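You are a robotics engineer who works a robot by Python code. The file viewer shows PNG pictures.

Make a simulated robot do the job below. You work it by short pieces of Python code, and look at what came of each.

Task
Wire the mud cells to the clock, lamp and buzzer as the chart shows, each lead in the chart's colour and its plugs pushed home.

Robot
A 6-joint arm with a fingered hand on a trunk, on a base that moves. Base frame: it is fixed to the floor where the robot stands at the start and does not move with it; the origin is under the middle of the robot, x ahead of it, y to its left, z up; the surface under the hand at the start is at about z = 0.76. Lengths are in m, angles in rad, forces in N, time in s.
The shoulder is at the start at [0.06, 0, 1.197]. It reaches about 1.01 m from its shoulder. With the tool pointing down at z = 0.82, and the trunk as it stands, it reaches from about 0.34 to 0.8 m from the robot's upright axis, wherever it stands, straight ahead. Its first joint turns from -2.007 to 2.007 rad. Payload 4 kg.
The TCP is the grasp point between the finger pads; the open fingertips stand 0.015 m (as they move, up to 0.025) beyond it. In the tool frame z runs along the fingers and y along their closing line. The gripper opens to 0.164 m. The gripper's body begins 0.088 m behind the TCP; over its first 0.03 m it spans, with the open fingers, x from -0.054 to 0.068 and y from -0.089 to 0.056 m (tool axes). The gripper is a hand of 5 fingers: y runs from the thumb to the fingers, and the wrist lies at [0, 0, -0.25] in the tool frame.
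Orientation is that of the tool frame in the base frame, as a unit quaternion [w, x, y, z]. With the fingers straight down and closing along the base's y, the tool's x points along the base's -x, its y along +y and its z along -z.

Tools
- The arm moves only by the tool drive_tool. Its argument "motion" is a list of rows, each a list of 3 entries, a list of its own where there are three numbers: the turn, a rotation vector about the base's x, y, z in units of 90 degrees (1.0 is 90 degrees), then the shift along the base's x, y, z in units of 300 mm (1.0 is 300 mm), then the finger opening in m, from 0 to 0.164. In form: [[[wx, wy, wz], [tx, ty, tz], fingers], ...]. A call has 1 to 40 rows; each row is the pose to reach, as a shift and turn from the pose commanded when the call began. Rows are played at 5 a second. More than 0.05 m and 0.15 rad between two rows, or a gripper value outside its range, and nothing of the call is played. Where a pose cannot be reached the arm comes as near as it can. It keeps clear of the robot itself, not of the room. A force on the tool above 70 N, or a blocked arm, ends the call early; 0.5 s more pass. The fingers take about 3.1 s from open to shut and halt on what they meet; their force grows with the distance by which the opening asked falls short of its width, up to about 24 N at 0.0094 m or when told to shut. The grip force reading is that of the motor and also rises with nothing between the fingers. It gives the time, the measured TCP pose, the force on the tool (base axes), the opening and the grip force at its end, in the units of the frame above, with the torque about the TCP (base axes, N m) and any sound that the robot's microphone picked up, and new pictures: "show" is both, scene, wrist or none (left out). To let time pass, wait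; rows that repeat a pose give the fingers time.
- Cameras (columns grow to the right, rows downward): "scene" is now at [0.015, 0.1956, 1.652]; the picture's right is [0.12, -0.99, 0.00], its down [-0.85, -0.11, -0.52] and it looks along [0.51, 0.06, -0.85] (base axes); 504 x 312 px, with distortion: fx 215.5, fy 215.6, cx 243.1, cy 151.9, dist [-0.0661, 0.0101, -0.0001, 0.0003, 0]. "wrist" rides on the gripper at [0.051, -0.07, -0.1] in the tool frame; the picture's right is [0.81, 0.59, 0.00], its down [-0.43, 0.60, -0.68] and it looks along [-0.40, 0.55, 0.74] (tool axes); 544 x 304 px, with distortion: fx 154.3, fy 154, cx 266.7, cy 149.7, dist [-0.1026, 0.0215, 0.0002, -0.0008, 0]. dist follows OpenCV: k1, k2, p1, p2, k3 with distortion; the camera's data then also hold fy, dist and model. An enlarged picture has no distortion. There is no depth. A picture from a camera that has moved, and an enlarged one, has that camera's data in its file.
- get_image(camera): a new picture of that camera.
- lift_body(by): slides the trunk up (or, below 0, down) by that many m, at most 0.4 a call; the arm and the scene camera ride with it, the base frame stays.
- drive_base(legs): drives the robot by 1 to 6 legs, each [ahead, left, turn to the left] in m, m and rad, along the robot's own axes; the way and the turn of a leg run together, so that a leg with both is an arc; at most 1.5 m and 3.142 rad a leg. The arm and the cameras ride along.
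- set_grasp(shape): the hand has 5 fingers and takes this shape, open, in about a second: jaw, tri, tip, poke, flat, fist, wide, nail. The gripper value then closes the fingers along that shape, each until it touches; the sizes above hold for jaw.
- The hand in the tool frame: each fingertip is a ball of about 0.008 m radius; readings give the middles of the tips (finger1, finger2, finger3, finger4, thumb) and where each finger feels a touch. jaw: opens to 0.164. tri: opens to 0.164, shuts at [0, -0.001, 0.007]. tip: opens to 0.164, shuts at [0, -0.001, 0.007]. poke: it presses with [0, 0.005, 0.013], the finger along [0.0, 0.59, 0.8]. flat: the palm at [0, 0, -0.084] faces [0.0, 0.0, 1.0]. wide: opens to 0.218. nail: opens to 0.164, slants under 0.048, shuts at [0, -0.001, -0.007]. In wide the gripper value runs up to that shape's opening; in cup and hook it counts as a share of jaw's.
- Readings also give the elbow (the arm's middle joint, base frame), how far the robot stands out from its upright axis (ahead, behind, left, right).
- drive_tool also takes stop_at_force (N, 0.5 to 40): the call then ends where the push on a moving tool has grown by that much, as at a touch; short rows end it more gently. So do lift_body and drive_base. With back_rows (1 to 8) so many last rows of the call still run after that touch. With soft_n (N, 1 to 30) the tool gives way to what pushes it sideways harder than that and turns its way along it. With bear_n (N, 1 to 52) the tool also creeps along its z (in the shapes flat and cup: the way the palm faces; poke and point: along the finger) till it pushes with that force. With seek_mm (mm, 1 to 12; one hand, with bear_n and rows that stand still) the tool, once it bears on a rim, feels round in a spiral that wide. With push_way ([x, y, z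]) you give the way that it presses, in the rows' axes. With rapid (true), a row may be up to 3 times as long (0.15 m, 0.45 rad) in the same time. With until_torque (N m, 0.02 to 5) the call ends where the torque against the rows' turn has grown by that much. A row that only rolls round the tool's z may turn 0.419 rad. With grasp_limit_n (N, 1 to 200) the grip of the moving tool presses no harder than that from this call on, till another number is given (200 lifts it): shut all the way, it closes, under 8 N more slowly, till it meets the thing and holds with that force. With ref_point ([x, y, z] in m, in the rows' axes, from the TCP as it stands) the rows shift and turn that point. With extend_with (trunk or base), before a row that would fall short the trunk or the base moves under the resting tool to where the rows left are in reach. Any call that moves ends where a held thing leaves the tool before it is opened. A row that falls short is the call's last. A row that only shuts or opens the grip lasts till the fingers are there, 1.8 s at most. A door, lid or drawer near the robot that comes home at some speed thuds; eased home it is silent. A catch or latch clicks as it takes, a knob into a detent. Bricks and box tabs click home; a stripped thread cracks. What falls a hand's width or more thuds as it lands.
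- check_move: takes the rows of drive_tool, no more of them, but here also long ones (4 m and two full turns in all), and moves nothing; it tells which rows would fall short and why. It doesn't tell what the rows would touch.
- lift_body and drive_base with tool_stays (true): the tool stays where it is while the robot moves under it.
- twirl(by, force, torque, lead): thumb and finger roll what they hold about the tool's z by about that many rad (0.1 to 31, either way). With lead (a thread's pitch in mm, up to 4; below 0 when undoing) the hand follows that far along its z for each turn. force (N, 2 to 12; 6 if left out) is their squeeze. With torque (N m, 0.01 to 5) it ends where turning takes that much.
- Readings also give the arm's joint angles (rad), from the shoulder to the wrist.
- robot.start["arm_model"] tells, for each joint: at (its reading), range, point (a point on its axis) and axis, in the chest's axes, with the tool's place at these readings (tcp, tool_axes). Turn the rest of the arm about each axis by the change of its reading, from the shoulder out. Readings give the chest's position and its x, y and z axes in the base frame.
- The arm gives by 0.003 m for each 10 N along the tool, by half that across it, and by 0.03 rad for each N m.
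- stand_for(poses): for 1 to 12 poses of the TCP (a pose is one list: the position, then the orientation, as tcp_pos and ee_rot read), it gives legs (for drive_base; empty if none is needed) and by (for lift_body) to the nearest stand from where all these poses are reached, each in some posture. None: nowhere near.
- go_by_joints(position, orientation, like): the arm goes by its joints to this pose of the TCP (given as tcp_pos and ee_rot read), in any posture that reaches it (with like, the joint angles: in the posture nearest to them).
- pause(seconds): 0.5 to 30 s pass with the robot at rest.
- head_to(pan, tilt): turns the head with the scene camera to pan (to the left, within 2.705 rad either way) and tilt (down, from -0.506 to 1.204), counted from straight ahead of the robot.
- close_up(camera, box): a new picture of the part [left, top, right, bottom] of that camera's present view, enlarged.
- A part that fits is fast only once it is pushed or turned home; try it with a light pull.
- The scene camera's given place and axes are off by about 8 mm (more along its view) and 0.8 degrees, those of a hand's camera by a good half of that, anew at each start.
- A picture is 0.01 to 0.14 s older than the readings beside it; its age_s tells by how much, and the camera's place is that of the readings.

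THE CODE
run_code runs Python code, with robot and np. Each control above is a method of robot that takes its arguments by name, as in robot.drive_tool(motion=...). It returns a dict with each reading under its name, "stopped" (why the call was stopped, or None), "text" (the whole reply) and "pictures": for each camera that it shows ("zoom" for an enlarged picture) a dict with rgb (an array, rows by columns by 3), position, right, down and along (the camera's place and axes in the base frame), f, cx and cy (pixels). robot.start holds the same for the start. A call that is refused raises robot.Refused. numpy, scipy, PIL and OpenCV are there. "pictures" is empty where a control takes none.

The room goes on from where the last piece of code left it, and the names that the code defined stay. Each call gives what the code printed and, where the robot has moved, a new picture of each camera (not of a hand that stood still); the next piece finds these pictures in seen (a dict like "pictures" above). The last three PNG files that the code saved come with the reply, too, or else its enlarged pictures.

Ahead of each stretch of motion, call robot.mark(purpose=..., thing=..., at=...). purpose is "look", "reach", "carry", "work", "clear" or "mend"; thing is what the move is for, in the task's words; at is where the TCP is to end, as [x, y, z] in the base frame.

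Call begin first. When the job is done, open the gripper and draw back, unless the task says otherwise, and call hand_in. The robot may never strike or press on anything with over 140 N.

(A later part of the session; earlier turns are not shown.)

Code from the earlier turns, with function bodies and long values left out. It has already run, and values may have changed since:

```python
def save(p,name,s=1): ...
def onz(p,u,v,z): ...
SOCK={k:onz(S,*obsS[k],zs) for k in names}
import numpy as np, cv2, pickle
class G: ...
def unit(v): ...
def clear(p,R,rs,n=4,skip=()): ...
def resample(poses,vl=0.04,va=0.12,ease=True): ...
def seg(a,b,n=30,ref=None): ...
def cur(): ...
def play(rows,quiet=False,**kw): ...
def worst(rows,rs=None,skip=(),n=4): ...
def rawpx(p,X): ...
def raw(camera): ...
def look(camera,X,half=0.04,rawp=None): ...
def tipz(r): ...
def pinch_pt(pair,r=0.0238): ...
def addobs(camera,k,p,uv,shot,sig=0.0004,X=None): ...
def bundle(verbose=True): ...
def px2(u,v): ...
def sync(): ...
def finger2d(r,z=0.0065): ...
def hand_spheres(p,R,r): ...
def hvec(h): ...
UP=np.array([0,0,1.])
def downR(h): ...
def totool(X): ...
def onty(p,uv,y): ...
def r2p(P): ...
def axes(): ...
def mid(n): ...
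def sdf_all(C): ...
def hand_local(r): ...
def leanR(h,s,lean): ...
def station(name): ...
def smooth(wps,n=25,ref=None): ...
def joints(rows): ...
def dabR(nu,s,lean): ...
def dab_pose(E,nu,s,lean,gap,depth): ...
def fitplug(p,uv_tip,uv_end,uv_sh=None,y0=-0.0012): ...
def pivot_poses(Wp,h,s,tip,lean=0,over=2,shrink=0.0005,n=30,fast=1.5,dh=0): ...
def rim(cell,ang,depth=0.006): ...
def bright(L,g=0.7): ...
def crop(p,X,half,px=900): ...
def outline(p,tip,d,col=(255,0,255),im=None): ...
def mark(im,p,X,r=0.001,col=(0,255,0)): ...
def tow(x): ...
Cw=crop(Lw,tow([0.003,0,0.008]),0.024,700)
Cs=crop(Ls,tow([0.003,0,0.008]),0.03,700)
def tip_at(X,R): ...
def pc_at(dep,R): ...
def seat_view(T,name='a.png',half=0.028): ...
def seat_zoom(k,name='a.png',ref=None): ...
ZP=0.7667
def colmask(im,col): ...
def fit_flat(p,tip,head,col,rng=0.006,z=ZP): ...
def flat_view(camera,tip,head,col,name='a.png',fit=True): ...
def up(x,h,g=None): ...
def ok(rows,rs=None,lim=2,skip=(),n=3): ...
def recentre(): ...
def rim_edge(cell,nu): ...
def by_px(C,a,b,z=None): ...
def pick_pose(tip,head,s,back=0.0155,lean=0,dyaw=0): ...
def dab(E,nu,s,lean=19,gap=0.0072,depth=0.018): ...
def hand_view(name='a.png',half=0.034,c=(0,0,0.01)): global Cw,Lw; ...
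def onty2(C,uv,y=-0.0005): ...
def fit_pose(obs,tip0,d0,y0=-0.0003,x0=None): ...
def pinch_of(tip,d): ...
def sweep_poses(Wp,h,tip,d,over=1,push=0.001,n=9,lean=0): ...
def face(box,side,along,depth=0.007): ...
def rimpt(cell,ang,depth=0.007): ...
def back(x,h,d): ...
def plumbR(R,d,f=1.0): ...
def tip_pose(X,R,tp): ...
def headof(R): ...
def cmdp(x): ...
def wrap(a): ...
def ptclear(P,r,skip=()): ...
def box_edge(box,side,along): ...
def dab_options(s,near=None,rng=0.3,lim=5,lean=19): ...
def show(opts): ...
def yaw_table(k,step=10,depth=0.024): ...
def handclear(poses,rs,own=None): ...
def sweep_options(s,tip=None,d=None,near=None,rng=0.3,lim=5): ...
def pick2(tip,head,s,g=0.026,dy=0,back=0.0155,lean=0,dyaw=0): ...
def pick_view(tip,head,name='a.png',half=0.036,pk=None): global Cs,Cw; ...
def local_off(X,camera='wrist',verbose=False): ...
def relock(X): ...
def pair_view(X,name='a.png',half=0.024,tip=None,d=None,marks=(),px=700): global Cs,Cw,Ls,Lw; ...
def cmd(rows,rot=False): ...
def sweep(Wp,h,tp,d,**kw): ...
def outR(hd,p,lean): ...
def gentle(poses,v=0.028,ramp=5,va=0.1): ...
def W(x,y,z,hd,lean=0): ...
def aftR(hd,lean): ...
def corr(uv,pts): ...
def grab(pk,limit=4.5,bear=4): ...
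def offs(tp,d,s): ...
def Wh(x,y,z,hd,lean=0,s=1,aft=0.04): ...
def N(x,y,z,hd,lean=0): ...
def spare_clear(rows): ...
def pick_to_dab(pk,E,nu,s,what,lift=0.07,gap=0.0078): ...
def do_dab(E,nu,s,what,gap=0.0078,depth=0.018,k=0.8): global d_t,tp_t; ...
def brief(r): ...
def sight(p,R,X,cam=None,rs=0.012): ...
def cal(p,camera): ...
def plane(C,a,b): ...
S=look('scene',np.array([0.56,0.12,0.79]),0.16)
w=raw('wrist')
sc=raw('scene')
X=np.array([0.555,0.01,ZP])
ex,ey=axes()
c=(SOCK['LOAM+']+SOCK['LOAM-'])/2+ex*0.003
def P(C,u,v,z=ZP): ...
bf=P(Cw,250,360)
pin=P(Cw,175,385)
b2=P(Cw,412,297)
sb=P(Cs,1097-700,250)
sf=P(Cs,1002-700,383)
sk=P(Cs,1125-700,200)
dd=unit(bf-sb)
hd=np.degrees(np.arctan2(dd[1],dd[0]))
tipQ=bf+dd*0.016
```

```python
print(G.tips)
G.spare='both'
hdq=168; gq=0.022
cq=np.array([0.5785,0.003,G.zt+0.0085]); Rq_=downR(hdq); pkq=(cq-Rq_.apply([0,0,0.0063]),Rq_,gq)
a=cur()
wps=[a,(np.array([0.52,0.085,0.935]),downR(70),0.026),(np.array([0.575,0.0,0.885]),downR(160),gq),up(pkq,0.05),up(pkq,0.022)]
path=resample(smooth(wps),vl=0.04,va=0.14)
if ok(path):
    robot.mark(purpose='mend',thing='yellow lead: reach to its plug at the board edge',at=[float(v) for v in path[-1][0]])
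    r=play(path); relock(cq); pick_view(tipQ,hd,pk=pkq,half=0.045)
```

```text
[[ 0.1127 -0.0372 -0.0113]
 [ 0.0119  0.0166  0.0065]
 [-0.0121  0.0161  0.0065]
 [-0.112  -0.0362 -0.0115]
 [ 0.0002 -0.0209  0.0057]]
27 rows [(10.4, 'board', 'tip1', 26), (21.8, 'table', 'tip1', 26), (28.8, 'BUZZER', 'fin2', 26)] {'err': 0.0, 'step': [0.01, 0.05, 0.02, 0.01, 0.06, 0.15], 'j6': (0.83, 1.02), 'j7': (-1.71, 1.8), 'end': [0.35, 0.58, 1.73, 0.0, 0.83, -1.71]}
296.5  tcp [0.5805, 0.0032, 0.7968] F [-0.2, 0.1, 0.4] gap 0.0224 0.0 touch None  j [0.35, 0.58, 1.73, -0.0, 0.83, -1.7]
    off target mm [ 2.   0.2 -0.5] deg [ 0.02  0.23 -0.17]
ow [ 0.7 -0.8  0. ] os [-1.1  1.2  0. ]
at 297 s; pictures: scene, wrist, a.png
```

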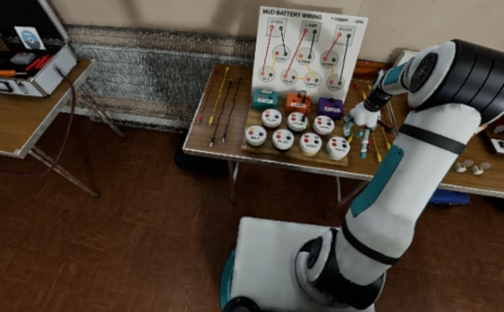

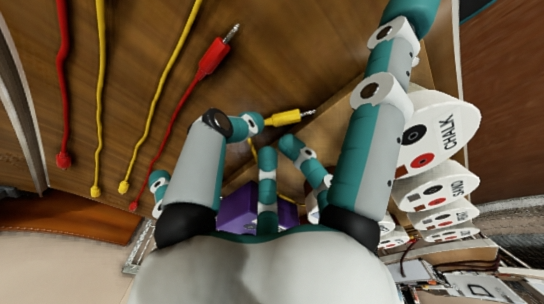

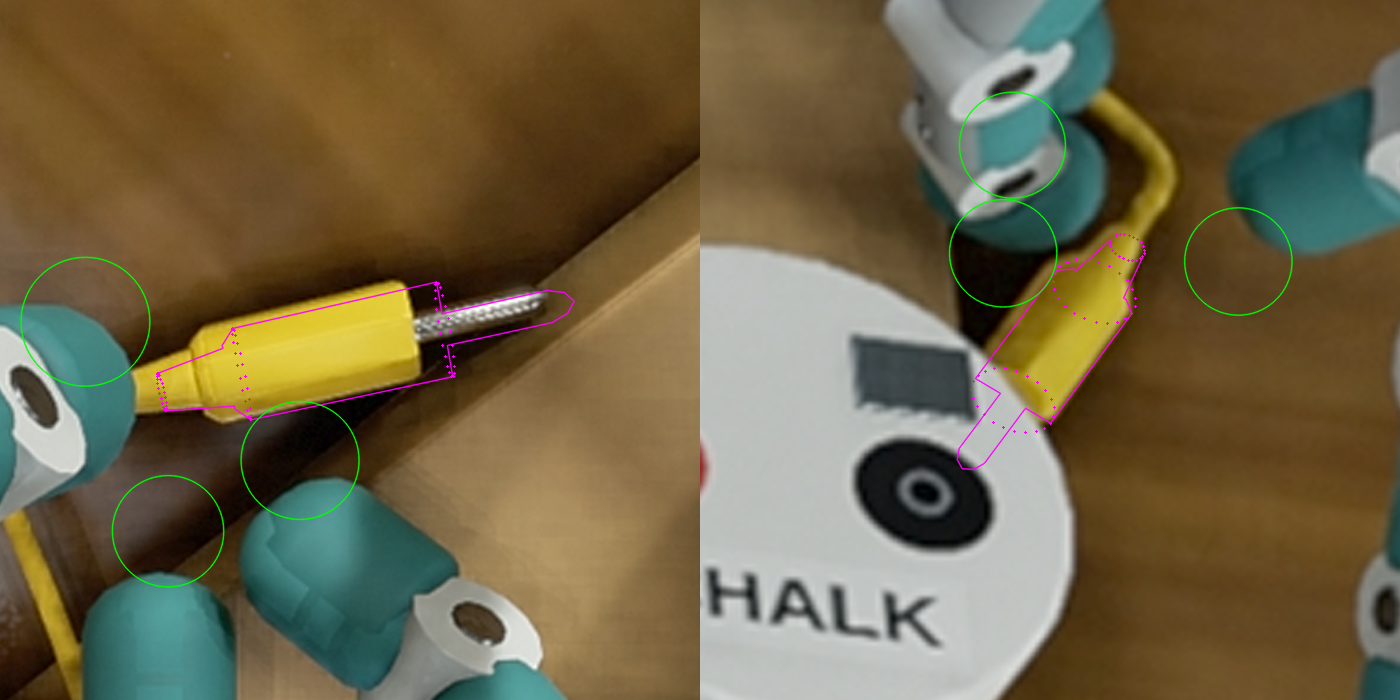

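```python
tq=P(Cw,547,299); bq=P(Cw,140,393); dq=unit(tq-bq); hq=np.degrees(np.arctan2(dq[1],dq[0])); print(tq,bq,hq,np.linalg.norm(tq-bq))
print('bottom edge',[P(Cw,*q,G.zt) for q in ((690,162),(560,272))])
print('top edge',[P(Cw,*q,G.zt+0.013) for q in ((698,236),(380,468))])
print('cord',[P(Cw,*q,0.77) for q in ((15,520),(75,670))],[P(Cs,q[0]-700,q[1],0.768) for q in ((1165,165),(1100,98))])
nq=np.array([dq[1],-dq[0],0])
for c0 in ([0.5785,0.003],[0.5775,0.0015],[0.580,0.001]):
    T=np.r_[c0,0]+Rq_.apply(G.tips[[1,2,4]]); print(c0,'y',T[:,1],'t from tip',(tq-T)@dq,'n',(T-tq)@nq)
print(G.tips)
```

```text
[0.5349 0.0268 0.7667] [ 0.5788 -0.0022  0.7667] 146.5624656555807 0.05258679149231515
bottom edge [array([0.5137, 0.0285, 0.7605]), array([0.5325, 0.0287, 0.7605])]
top edge [array([0.5178, 0.0289, 0.7735]), array([0.5632, 0.0263, 0.7735])]
cord [array([ 0.6046, -0.0031,  0.77  ]), array([0.6222, 0.0221, 0.77  ])] [array([ 0.5921, -0.0074,  0.768 ]), array([0.6038, 0.0006, 0.768 ])]
[0.5785, 0.003] y [ 0.0198  0.0152 -0.0151] t from tip [0.034  0.0546 0.056 ] n [ 0.0141  0.0222 -0.0131]
[0.5775, 0.0015] y [ 0.0183  0.0137 -0.0166] t from tip [0.034  0.0546 0.056 ] n [ 0.0123  0.0204 -0.0149]
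[0.58, 0.001] y [ 0.0178  0.0132 -0.0171] t from tip [0.0364 0.057  0.0584] n [ 0.0133  0.0214 -0.014 ]
[[ 0.1115 -0.0361 -0.0087]
 [ 0.0107  0.0149  0.0059]
 [-0.0114  0.0149  0.007 ]
 [-0.1121 -0.0367 -0.0109]
 [ 0.0002 -0.0185  0.0063]]
at 297 s; pictures: none, as the robot has not moved
```

```python
Rn=downR(154); gn=0.018
f1=np.array([0.5762,0.0165,G.zt+0.0095]); pn=(f1-Rn.apply([0.0097,0.0133,0.0062]),Rn,gn)
print(pn[0],clear(pn[0],Rn,0.017,4))
robot.mark(purpose='mend',thing='yellow lead: draw its plug off the board edge',at=[float(v) for v in pn[0]+[0,-0.02,0]])
rows=cmd([up(pn,0.019),up(pn,0.014),up(pn,0.009),up(pn,0.004),pn])
r=play(rows,stop_at_force=2.5); print(tow(G.tips[[1,2,4]]))
if not r['stopped']:
    a=cur(); b=(a[0]+[-0.002,-0.006,0],downR(160),0.002); c=(a[0]+[-0.003,-0.020,0.001],downR(170),0.002)
    r=play([(a[0],a[1],0.010),b]+seg(b,c,4)[1:],grasp_limit_n=3)
    pair_view(tow([0.01,0,0.008]),'a.png',half=0.045)
```

```text
[0.5791 0.0003 0.7762] [(-2.8, 'board', 'tip1'), (0.7, 'table', 'tip1'), (18.0, 'CHALK', 'spare0'), (26.0, 'BUZZER', 'fin2')]
Traceback (most recent call last):
  File "code208", line 6, in <module>
    r=play(rows,stop_at_force=2.5); print(tow(G.tips[[1,2,4]]))
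Refused: row 1 steps farther than a row can; nothing moved
at 297 s; pictures: scene, wrist
```

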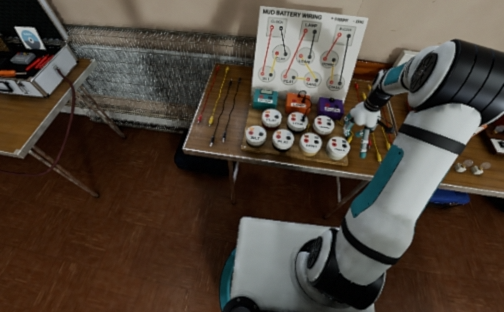

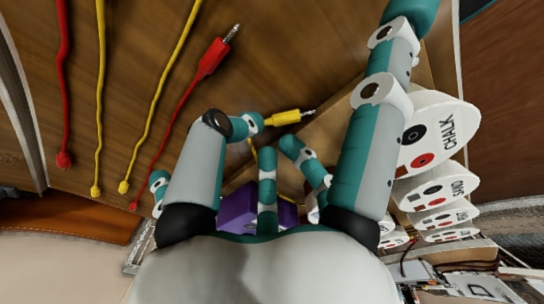

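```python
rows=cmd([(pn[0]+UP*0.019,downR(161),gn),up(pn,0.015),up(pn,0.010),up(pn,0.005),pn])
r=play(rows,stop_at_force=2.5); print(tow(G.tips[[1,2,4]]))
if not r['stopped']:
    a=cur(); b=(a[0]+[-0.002,-0.006,0],downR(160),0.002); c=(a[0]+[-0.003,-0.020,0.001],downR(170),0.002)
    r=play([(a[0],a[1],0.010),b]+seg(b,c,4)[1:],grasp_limit_n=3)
pair_view(tow([0.01,0,0.008]),'a.png',half=0.045)
```

```text
298.3 STOP stopped in row 5: the force on the tool changed by as much as was aske tcp [0.579, -0.0004, 0.7806] F [1.1, -2.3, 0.4] gap 0.0176 0.0 touch [None, [0.0164, 0.0232, 0.005], None, None, None]  j [0.35, 0.61, 1.73, -0.0, 0.81, -1.47]
    off target mm [ 1.9 -0.5  3.9] deg [ 0.08  0.34 -0.02]
[[ 0.5759  0.0141  0.775 ]
 [ 0.5936  0.0084  0.7738]
 [ 0.5712 -0.0166  0.774 ]]
at 298 s; pictures: scene, wrist, a.png
```

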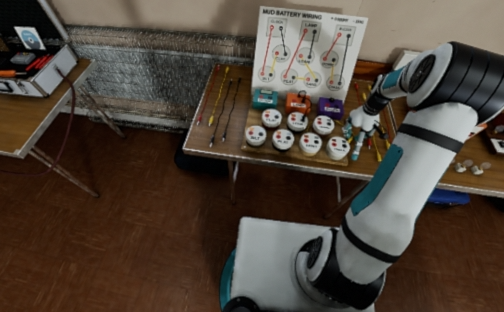

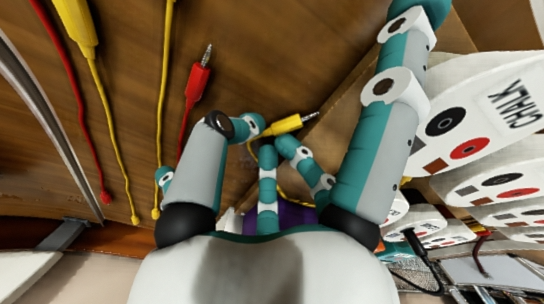

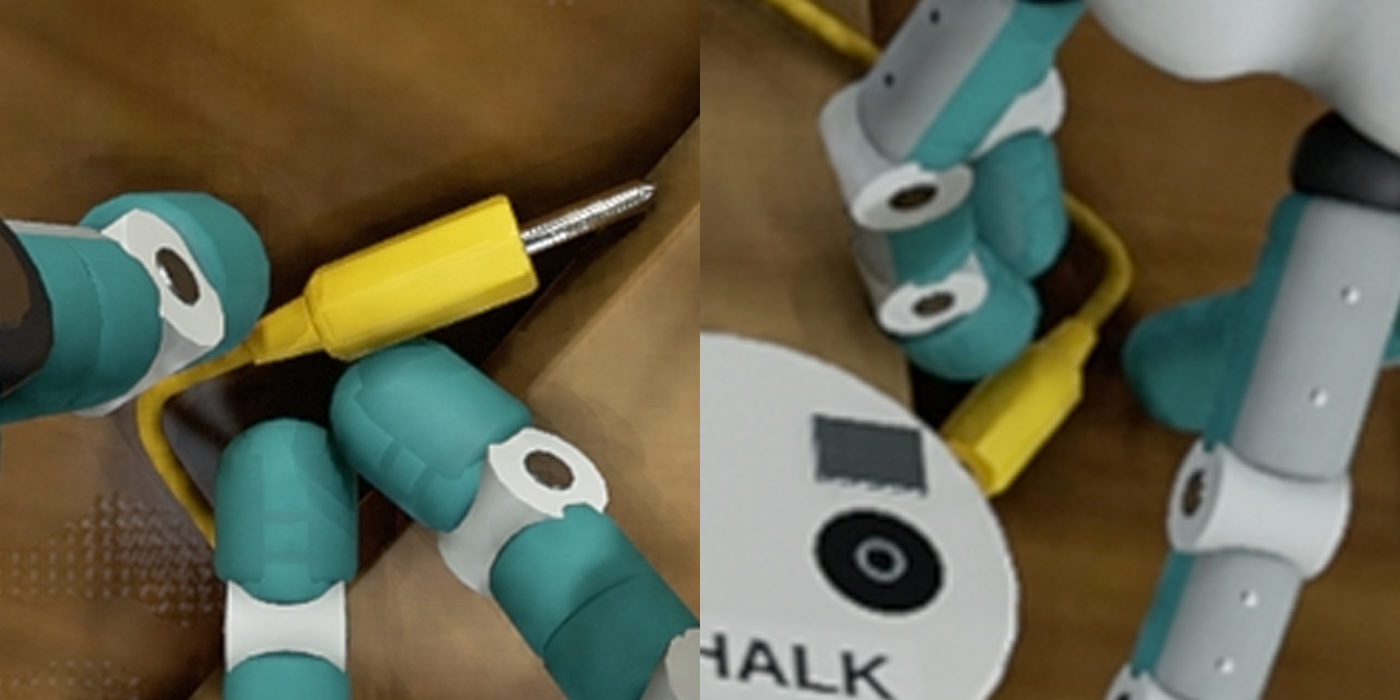

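```python
a=cur(); p0=G.p-[0.0015,0,0]
rows=[(p0+[0,-0.003,-0.002],downR(154),0.018),(p0+[-0.001,-0.006,-0.0042],downR(156),0.010),(p0+[-0.002,-0.009,-0.0048],downR(160),0.003),(p0+[-0.003,-0.014,-0.0048],downR(165),0.003),(p0+[-0.004,-0.020,-0.0048],downR(171),0.003)]
r=play(rows,grasp_limit_n=3,stop_at_force=5); print(tow(G.tips[[1,2,4]]))
pair_view(tow([0.01,0,0.008]),'a.png',half=0.045)
```

```text
299.8  tcp [0.5712, -0.0196, 0.7745] F [0.4, 0.7, 1.3] gap 0.0127 2.6 touch [None, [0.0063, 0.0057, 0.0081], None, None, [0.0009, -0.0066, 0.0075]]  j [0.39, 0.62, 1.74, 0.0, 0.78, -1.81]
    off target mm [-2.3  0.8 -1.3] deg [-0.03 -0.34 -0.06]
[[ 0.5661 -0.0089  0.7684]
 [ 0.579  -0.0125  0.77  ]
 [ 0.5683 -0.0321  0.7695]]
at 300 s; pictures: scene, wrist, a.png
```

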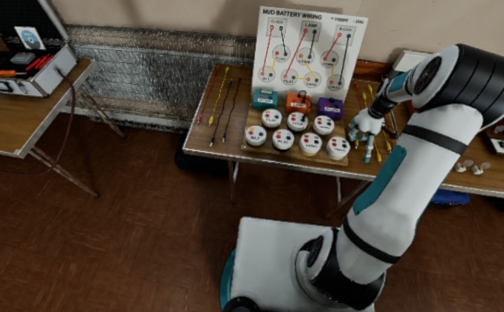

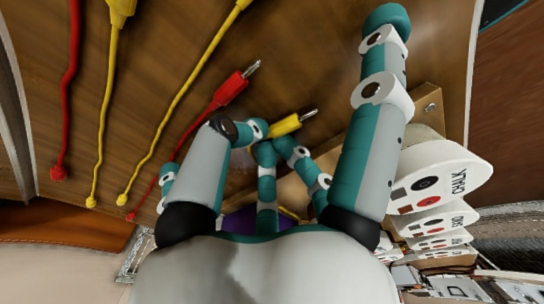

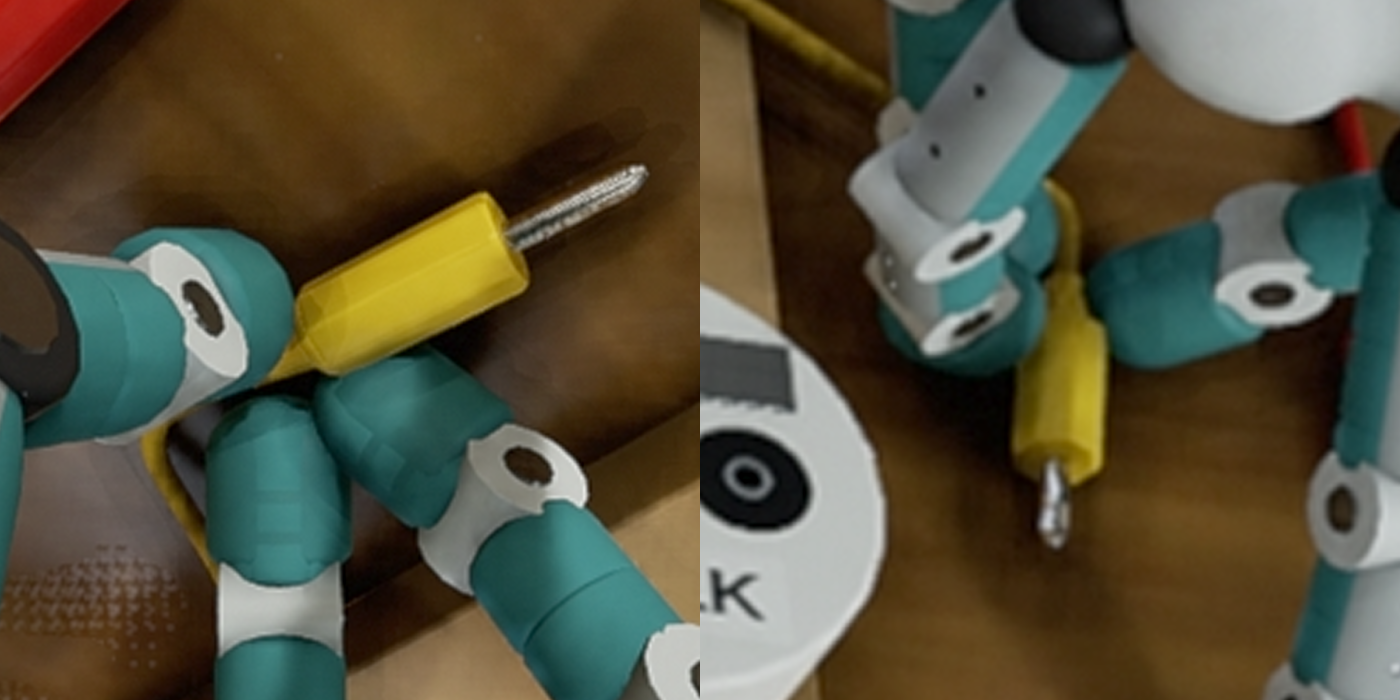

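```python
a=cur(); robot.mark(purpose='reach',thing='yellow lead: its plug, by the body',at=[0.556,-0.02,0.775])
rows=[(a[0],a[1],0.026),(a[0]+[0,0,0.005],a[1],0.026),(a[0]+[-0.005,0,0.012],downR(172),0.026),(a[0]+[-0.012,0,0.015],downR(172),0.026)]
r=play(rows); pair_view(tow([0.008,0,0.022]),'a.png',half=0.04)
```

```text
301.9  tcp [0.5612, -0.0195, 0.7898] F [-0.7, 0.3, 0.2] gap 0.0263 0.1 touch None  j [0.4, 0.56, 1.77, 0.0, 0.8, -1.83]
    off target mm [-0.3  0.9 -1. ] deg [-0.01 -0.11 -0.14]
at 302 s; pictures: scene, wrist, a.png
```

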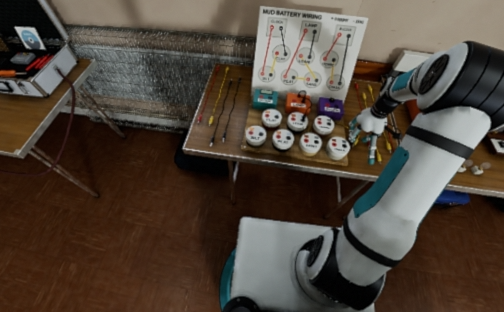

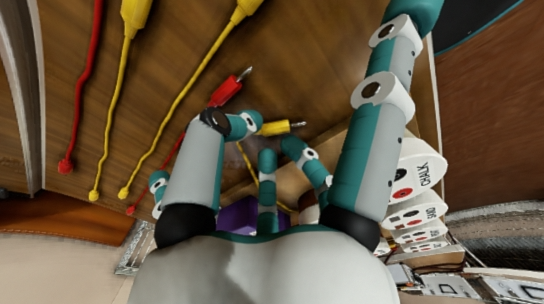

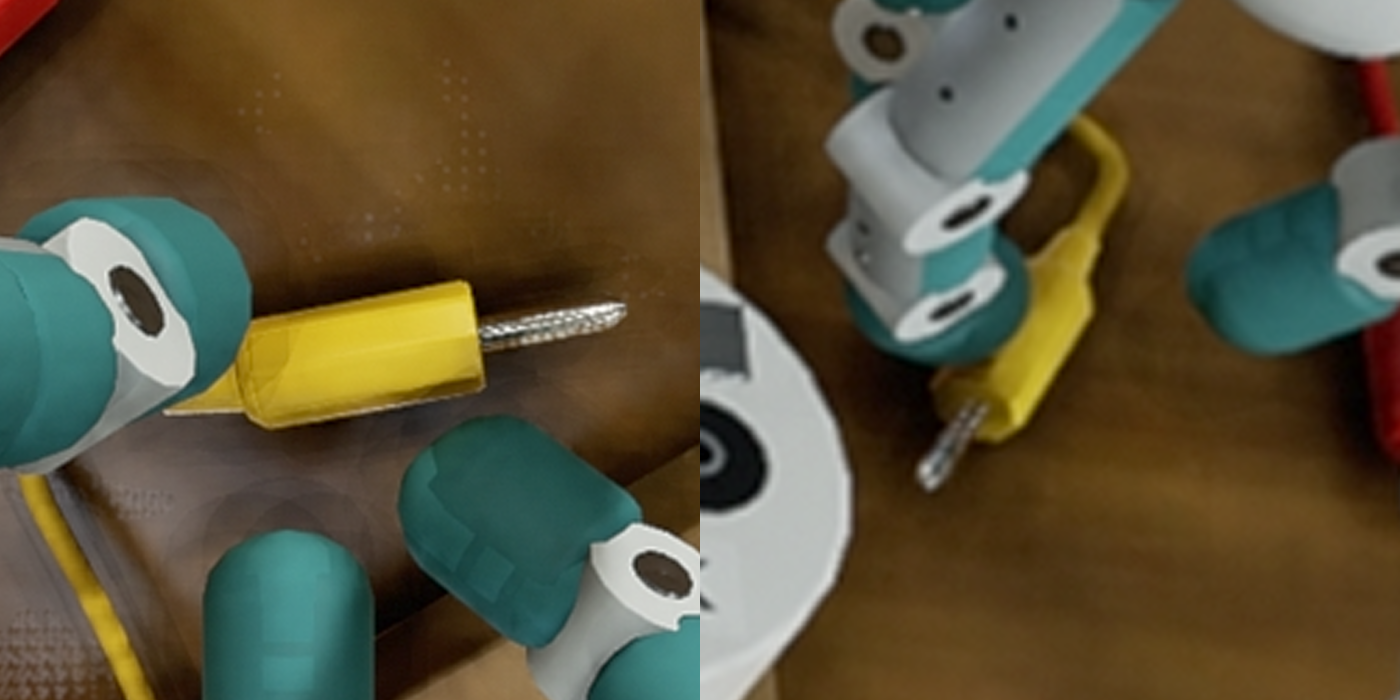

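```python
tq=P(Cw,627,312); bq=P(Cw,247,374); dq=unit(tq-bq); hq=np.degrees(np.arctan2(dq[1],dq[0])); print(tq,bq,hq,np.linalg.norm(tq-bq))
print(P(Cs,926-700,488),P(Cs,1085-700,225))
G.spare='both'
for dy in (0,4,7):
    pk=pick2(tq,hq,1,g=0.024,dyaw=dy); print(dy,pk[0],clear(pk[0],pk[1],0.020,4,skip=('table',)))
pk=pick2(tq,hq,1,g=0.024,dyaw=4); pick_view(tq,hq,pk=pk)
S=look('scene',np.array([0.60,0.12,0.79]),0.10); save(crop(bright(S,0.8),np.array([0.60,0.12,0.79]),0.14,1000)['rgb'],'b.png')
```

```text
[0.528  0.0002 0.7667] [ 0.5647 -0.0237  0.7667] 146.90490951857657 0.04377950017737192
[0.5277 0.0021 0.7667] [ 0.5774 -0.0274  0.7667]
0 [ 0.5551 -0.016   0.7753] [(5.4, 'board', 'fin1'), (27.0, 'CHALK', 'spare0'), (53.7, 'BUZZER', 'fin2'), (53.7, 'OCHRE', 'fin1')]
4 [ 0.555  -0.016   0.7753] [(5.6, 'board', 'fin1'), (27.9, 'CHALK', 'fin1'), (52.9, 'BUZZER', 'fin2'), (55.1, 'OCHRE', 'fin1')]
7 [ 0.5549 -0.016   0.7753] [(5.8, 'board', 'fin1'), (26.2, 'CHALK', 'fin1'), (52.6, 'BUZZER', 'fin2'), (56.3, 'OCHRE', 'fin1')]
at 302 s; pictures: a.png, b.png
```

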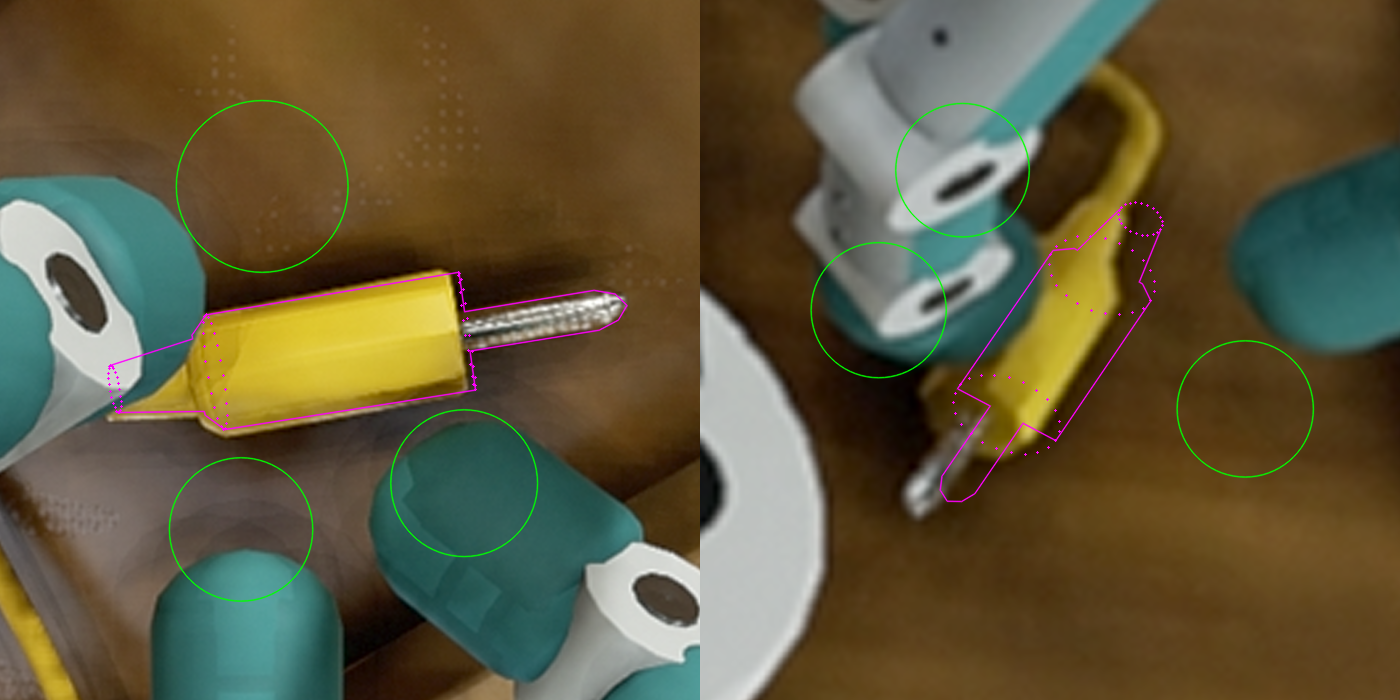

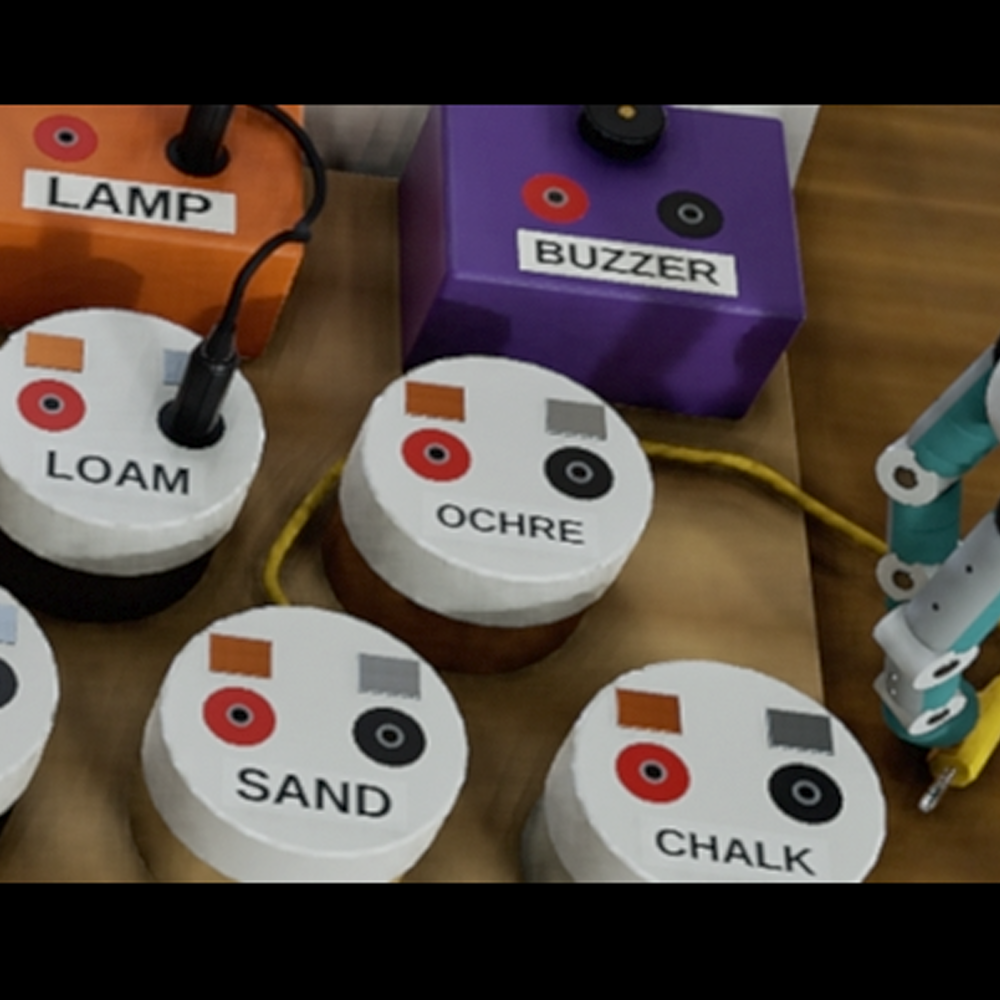

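```python
pk=pick2(tq+dq*-0.0005,hq,1,g=0.026,dyaw=3)
rows=cmd(seg((G.p,G.R,0.026),up(pk,0.011),4)[1:]); play(rows,quiet=True)
r=grab(pk); tz=tow(G.tips[[1,2,4]])[:,2]
a=(pk[0],pk[1],0.0); G.spare='in'
wps=[up(a,0.004),up(a,0.05),W(0.575,0.02,0.91,160),W(0.575,0.085,0.99,170,4),W(0.57,0.11,1.06,175,8)]
path=[up(a,0.004)]+gentle(smooth(wps),v=0.024,ramp=3)
print(joints(path),worst(path[3:],rs=0.012))
if 0.0102<r['finger_gap']<0.015 and tz.max()<0.7715:
    robot.mark(purpose='mend',thing='yellow lead: lift its other end out from between the cells',at=[0.57,0.11,1.06])
    r=play(path,stop_at_force=None) if False else play(path)
S=look('scene',np.array([0.58,0.1,0.90]),0.17); save(crop(bright(S,0.8),np.array([0.58,0.1,0.90]),0.2,1000)['rgb'],'a.png')
```

```text
landed, tips z [0.7693 0.7698 0.7691] [None, None, None, None, [0.0008, -0.0222, 0.0161]]
   shut at 305.6 gap 0.0115 z [0.7825 0.769  0.7691 0.7845 0.7686] [None, [0.0068, 0.0056, 0.0097], [-0.0069, 0.0054, 0.0093], None, [0.0001, -0.0095, 0.0097]] [-0.28, 0.24, 4.1]
{'err': 0.0, 'step': [0.03, 0.04, 0.02, 0.0, 0.04, 0.02], 'j6': (np.float64(0.78), np.float64(1.2)), 'j7': (np.float64(-1.64), np.float64(-1.44)), 'end': [0.16, 0.12, 1.69, 0.0, 1.2, -1.64]} [(30.7, 'CHALK', 'spare0', 1), (35.7, 'board', 'spare0', 0), (37.6, 'table', 'tip1', 0), (63.7, 'BUZZER', 'fin2', 0)]
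307.2 STOP stopped in row 6: the held thing left the tool; the commanded pose is  tcp [0.5559, -0.0135, 0.8187] F [-0.2, -0.1, 0.4] gap 0.0001 2.0 touch None  j [0.39, 0.5, 1.79, -0.0, 0.85, -1.44]
    off target mm [ -14.1 -123.5 -241.3] deg [  2.69   7.45 -24.62]
at 307 s; pictures: scene, wrist, a.png
```

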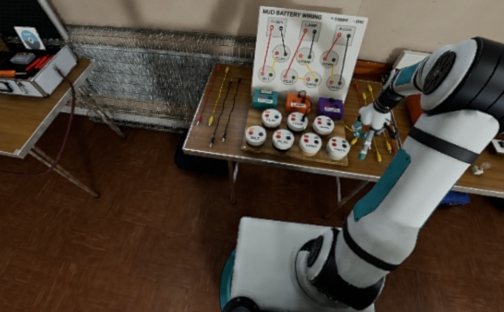

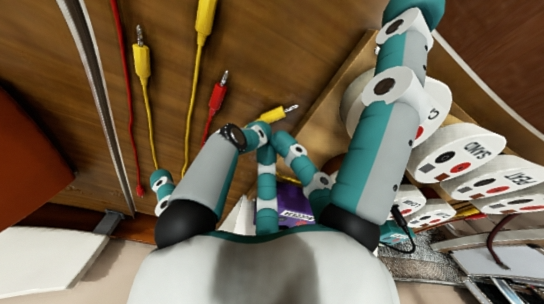

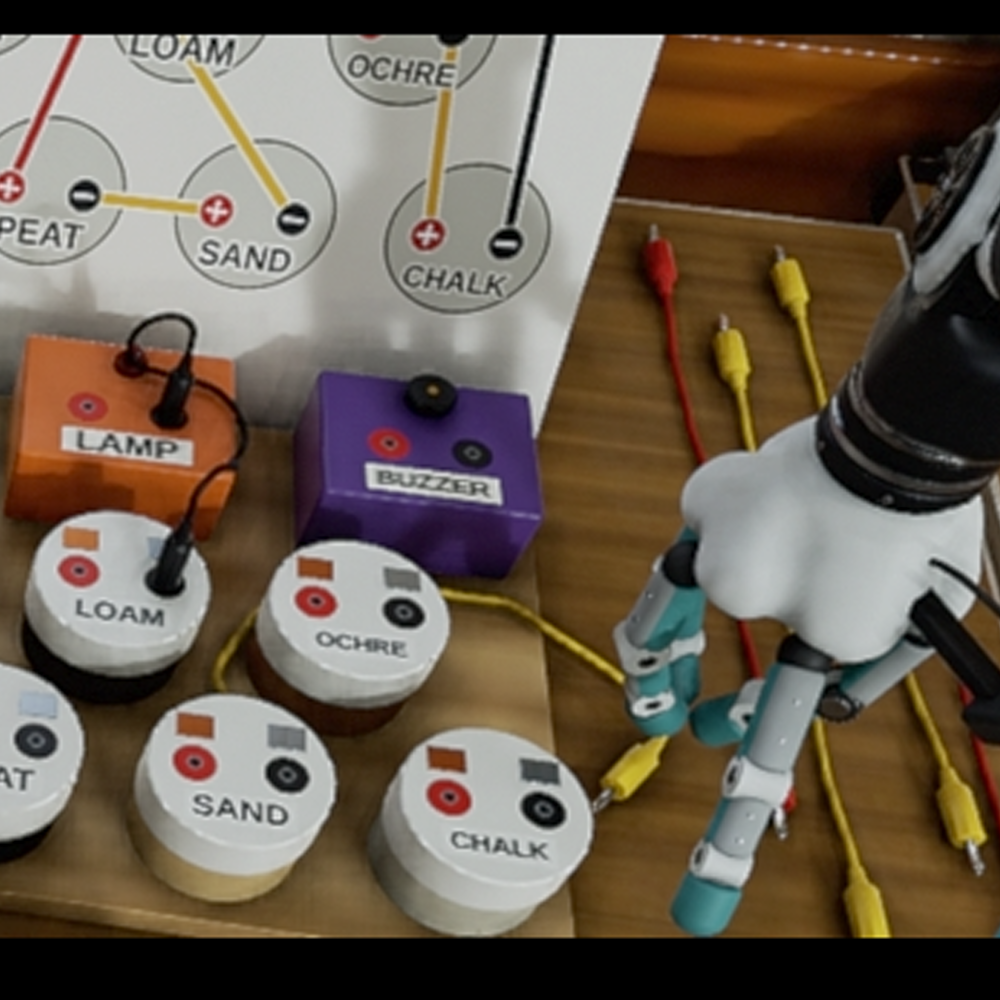

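```python
print(r['text'][:900])
pick_view(tq,hq,half=0.045)
```

```text
clock: 307.2
tcp_pos: [0.5559, -0.0135, 0.8187]
ee_rot: [0.001, 0.256, 0.967, -0.001]
force: [-0.2, -0.1, 0.4]
torque: [-0.01, 0.02, 0.02]
finger_gap: 0.0001
finger_force: 2.0
shape: tip
fingertips: [[0.1113, -0.0359, -0.01], [0.0074, 0.0073, 0.0079], [-0.0074, 0.0082, 0.0077], [-0.1118, -0.0363, -0.0098], [0.0004, -0.0076, 0.0066]]
joint angles: [0.391, 0.503, 0.0, 1.787, -0.002, 0.846, -1.44]
elbow: [0.2475, 0.1114, 1.3094]
joints allow a turn about the tool's z of: [4.363, -1.571]
trunk travel left (down, up): [-0.545, 0.445]
robot x, y, heading: [-0.0013, 0.1887, 0.0]
stands out: [0.649, 0.344, 0.309, 0.315]
chest position: [0.0014, 0.1903, 1.0166]
chest axes: [[1.0, 0.0016, -0.0018], [-0.0016, 1.0, 0.0001], [0.0018, -0.0001, 1.0]]
head pan, tilt: [0.126, 1.025]
stopped in row 6: the held thing left the tool; the commanded pose is now the measured one
at 307 s; pictures: a.png
```

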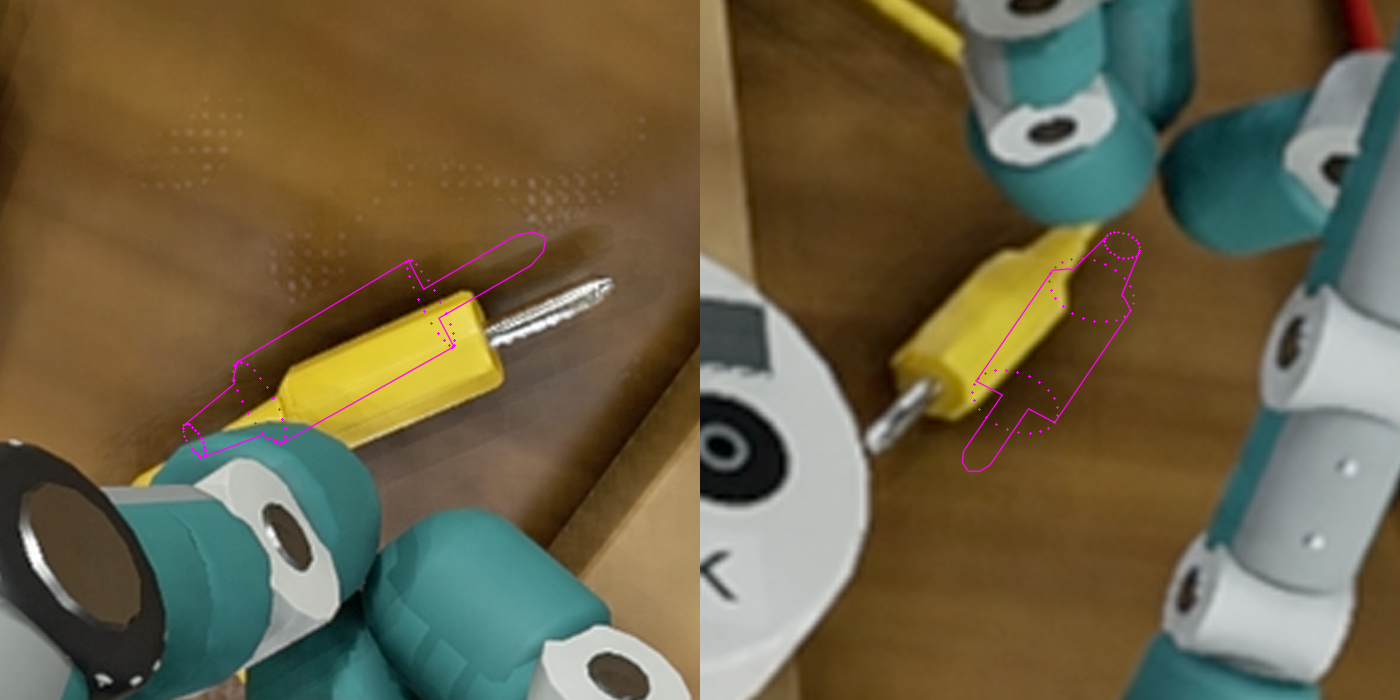

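```python
tq=P(Cw,613,284); bq=P(Cw,290,412); dq=unit(tq-bq); hq=np.degrees(np.arctan2(dq[1],dq[0])); print(tq,bq,hq,np.linalg.norm(tq-bq))
print(P(Cs,870-700,450),P(Cs,1085-700,232))
G.spare='out'
pk=pick2(tq,hq,1,g=0.023,dyaw=0); print(pk[0],clear(pk[0],pk[1],0.0195,4,skip=('table',)))
robot.mark(purpose='mend',thing='yellow lead: grip its plug again',at=[float(v) for v in pk[0]])
r=play(resample(seg(cur(),up(pk,0.015))),quiet=False); pick_view(tq,hq,pk=pk,half=0.034)
```

```text
[0.5298 0.0108 0.7667] [ 0.5631 -0.0186  0.7667] 138.4132717655492 0.04440570382047818
[0.5299 0.0138 0.7667] [ 0.5741 -0.0236  0.7667]
[ 0.5542 -0.0092  0.7753] [(1.5, 'board', 'fin1'), (7.5, 'CHALK', 'spare0'), (46.2, 'OCHRE', 'fin1'), (53.4, 'BUZZER', 'fin2')]
308.6  tcp [0.5534, -0.0101, 0.7913] F [-0.1, 0.7, 0.2] gap 0.0216 0.1 touch None  j [0.38, 0.55, 1.8, -0.01, 0.79, -1.23]
    off target mm [-0.8 -0.9  1. ] deg [-0.21  0.08  0.26]
at 309 s; pictures: scene, wrist, a.png
```

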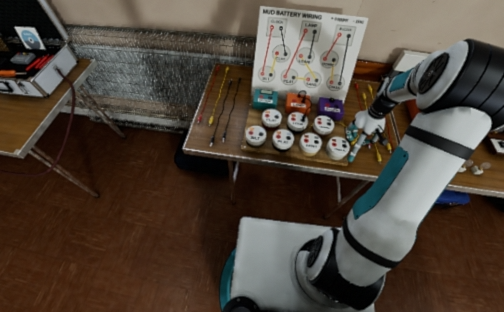

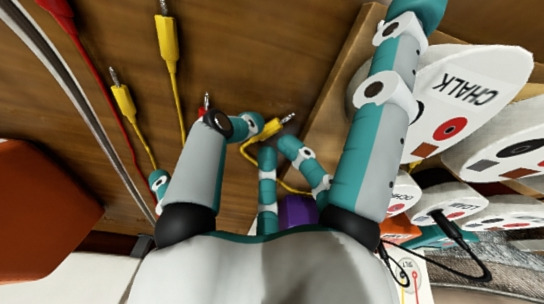

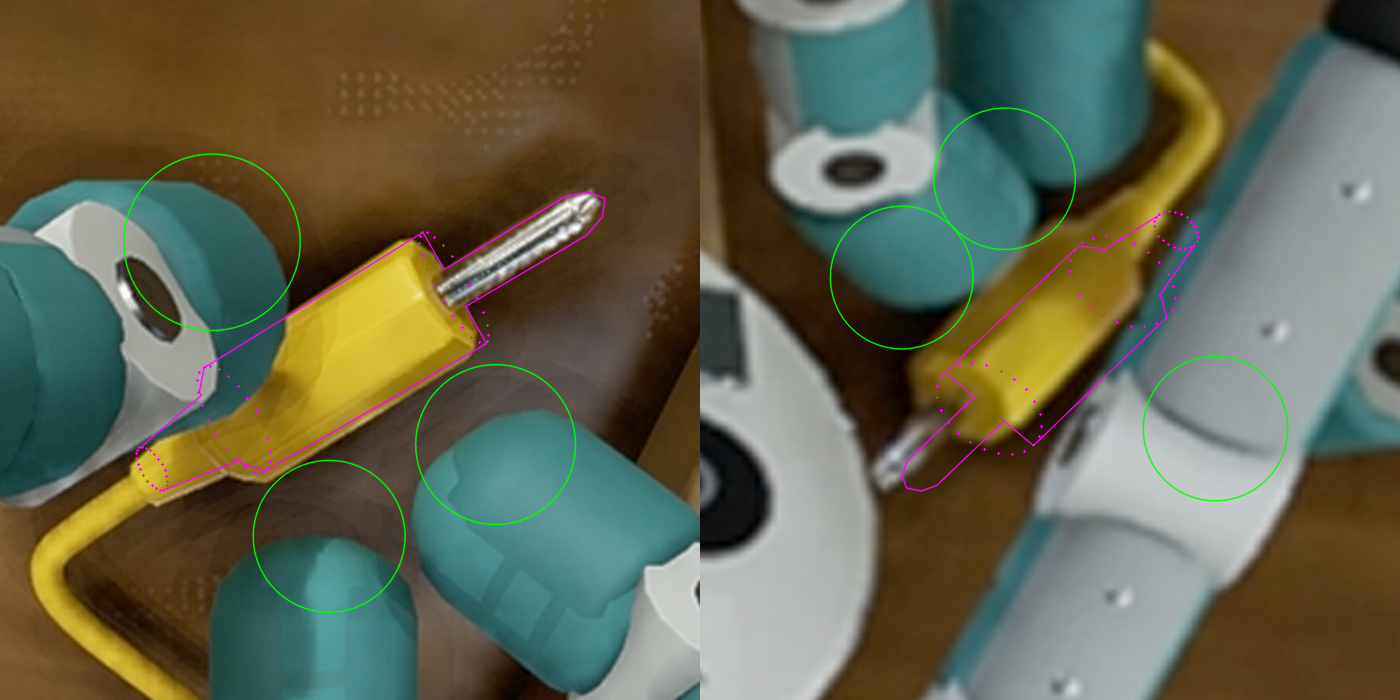

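```python
r=grab(pk,limit=5,bear=5); print(r['finger_force'],G.tips.tolist())
pair_view(tow([0.005,0,0.008]),'b.png',half=0.03)
a=cur(); robot.mark(purpose='mend',thing='yellow lead: lift its other end out from between the cells',at=[0.57,0.11,1.06])
r=play([up(a,h) for h in (0.004,0.010,0.018)]); print(G.tips.tolist())
pair_view(tow([0.005,0,0.008]),'a.png',half=0.03,tip=tow([0.032,-0.001,0.0085]),d=G.R.apply([1,0,0]))
```

```text
landed, tips z [0.771  0.7701 0.7713] [None, [0.0215, 0.0298, 0.0008], None, None, None]
   shut at 311.4 gap 0.0133 z [0.7824 0.769  0.7694 0.781  0.7697] [[0.1085, -0.0353, -0.0002], [0.0067, 0.0062, 0.0095], [-0.0073, 0.0064, 0.007], None, [-0.0001, -0.0076, 0.0082]] [0.12, 0.54, 3.74]
5.4 [[0.1074, -0.0351, -0.0069], [0.0067, 0.0106, 0.0063], [-0.0085, 0.0113, 0.0058], [-0.1086, -0.0341, -0.0056], [0.0001, -0.0125, 0.0057]]
312.4  tcp [0.554, -0.0084, 0.7921] F [0.5, -0.2, -0.6] gap 0.0124 5.7 touch [None, [0.0067, 0.005, 0.0078], [-0.0064, 0.0058, 0.0079], None, [0.0006, -0.0078, 0.0085]]  j [0.38, 0.55, 1.8, 0.0, 0.79, -1.23]
    off target mm [-1.  -0.2 -0.2] deg [-0.15 -0.07  0.26]
[[0.1017, -0.0332, -0.0011], [0.0067, 0.0106, 0.0063], [-0.0085, 0.0113, 0.0058], [-0.1012, -0.0331, -0.001], [0.0001, -0.0125, 0.0057]]
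at 312 s; pictures: scene, wrist, b.png, a.png
```

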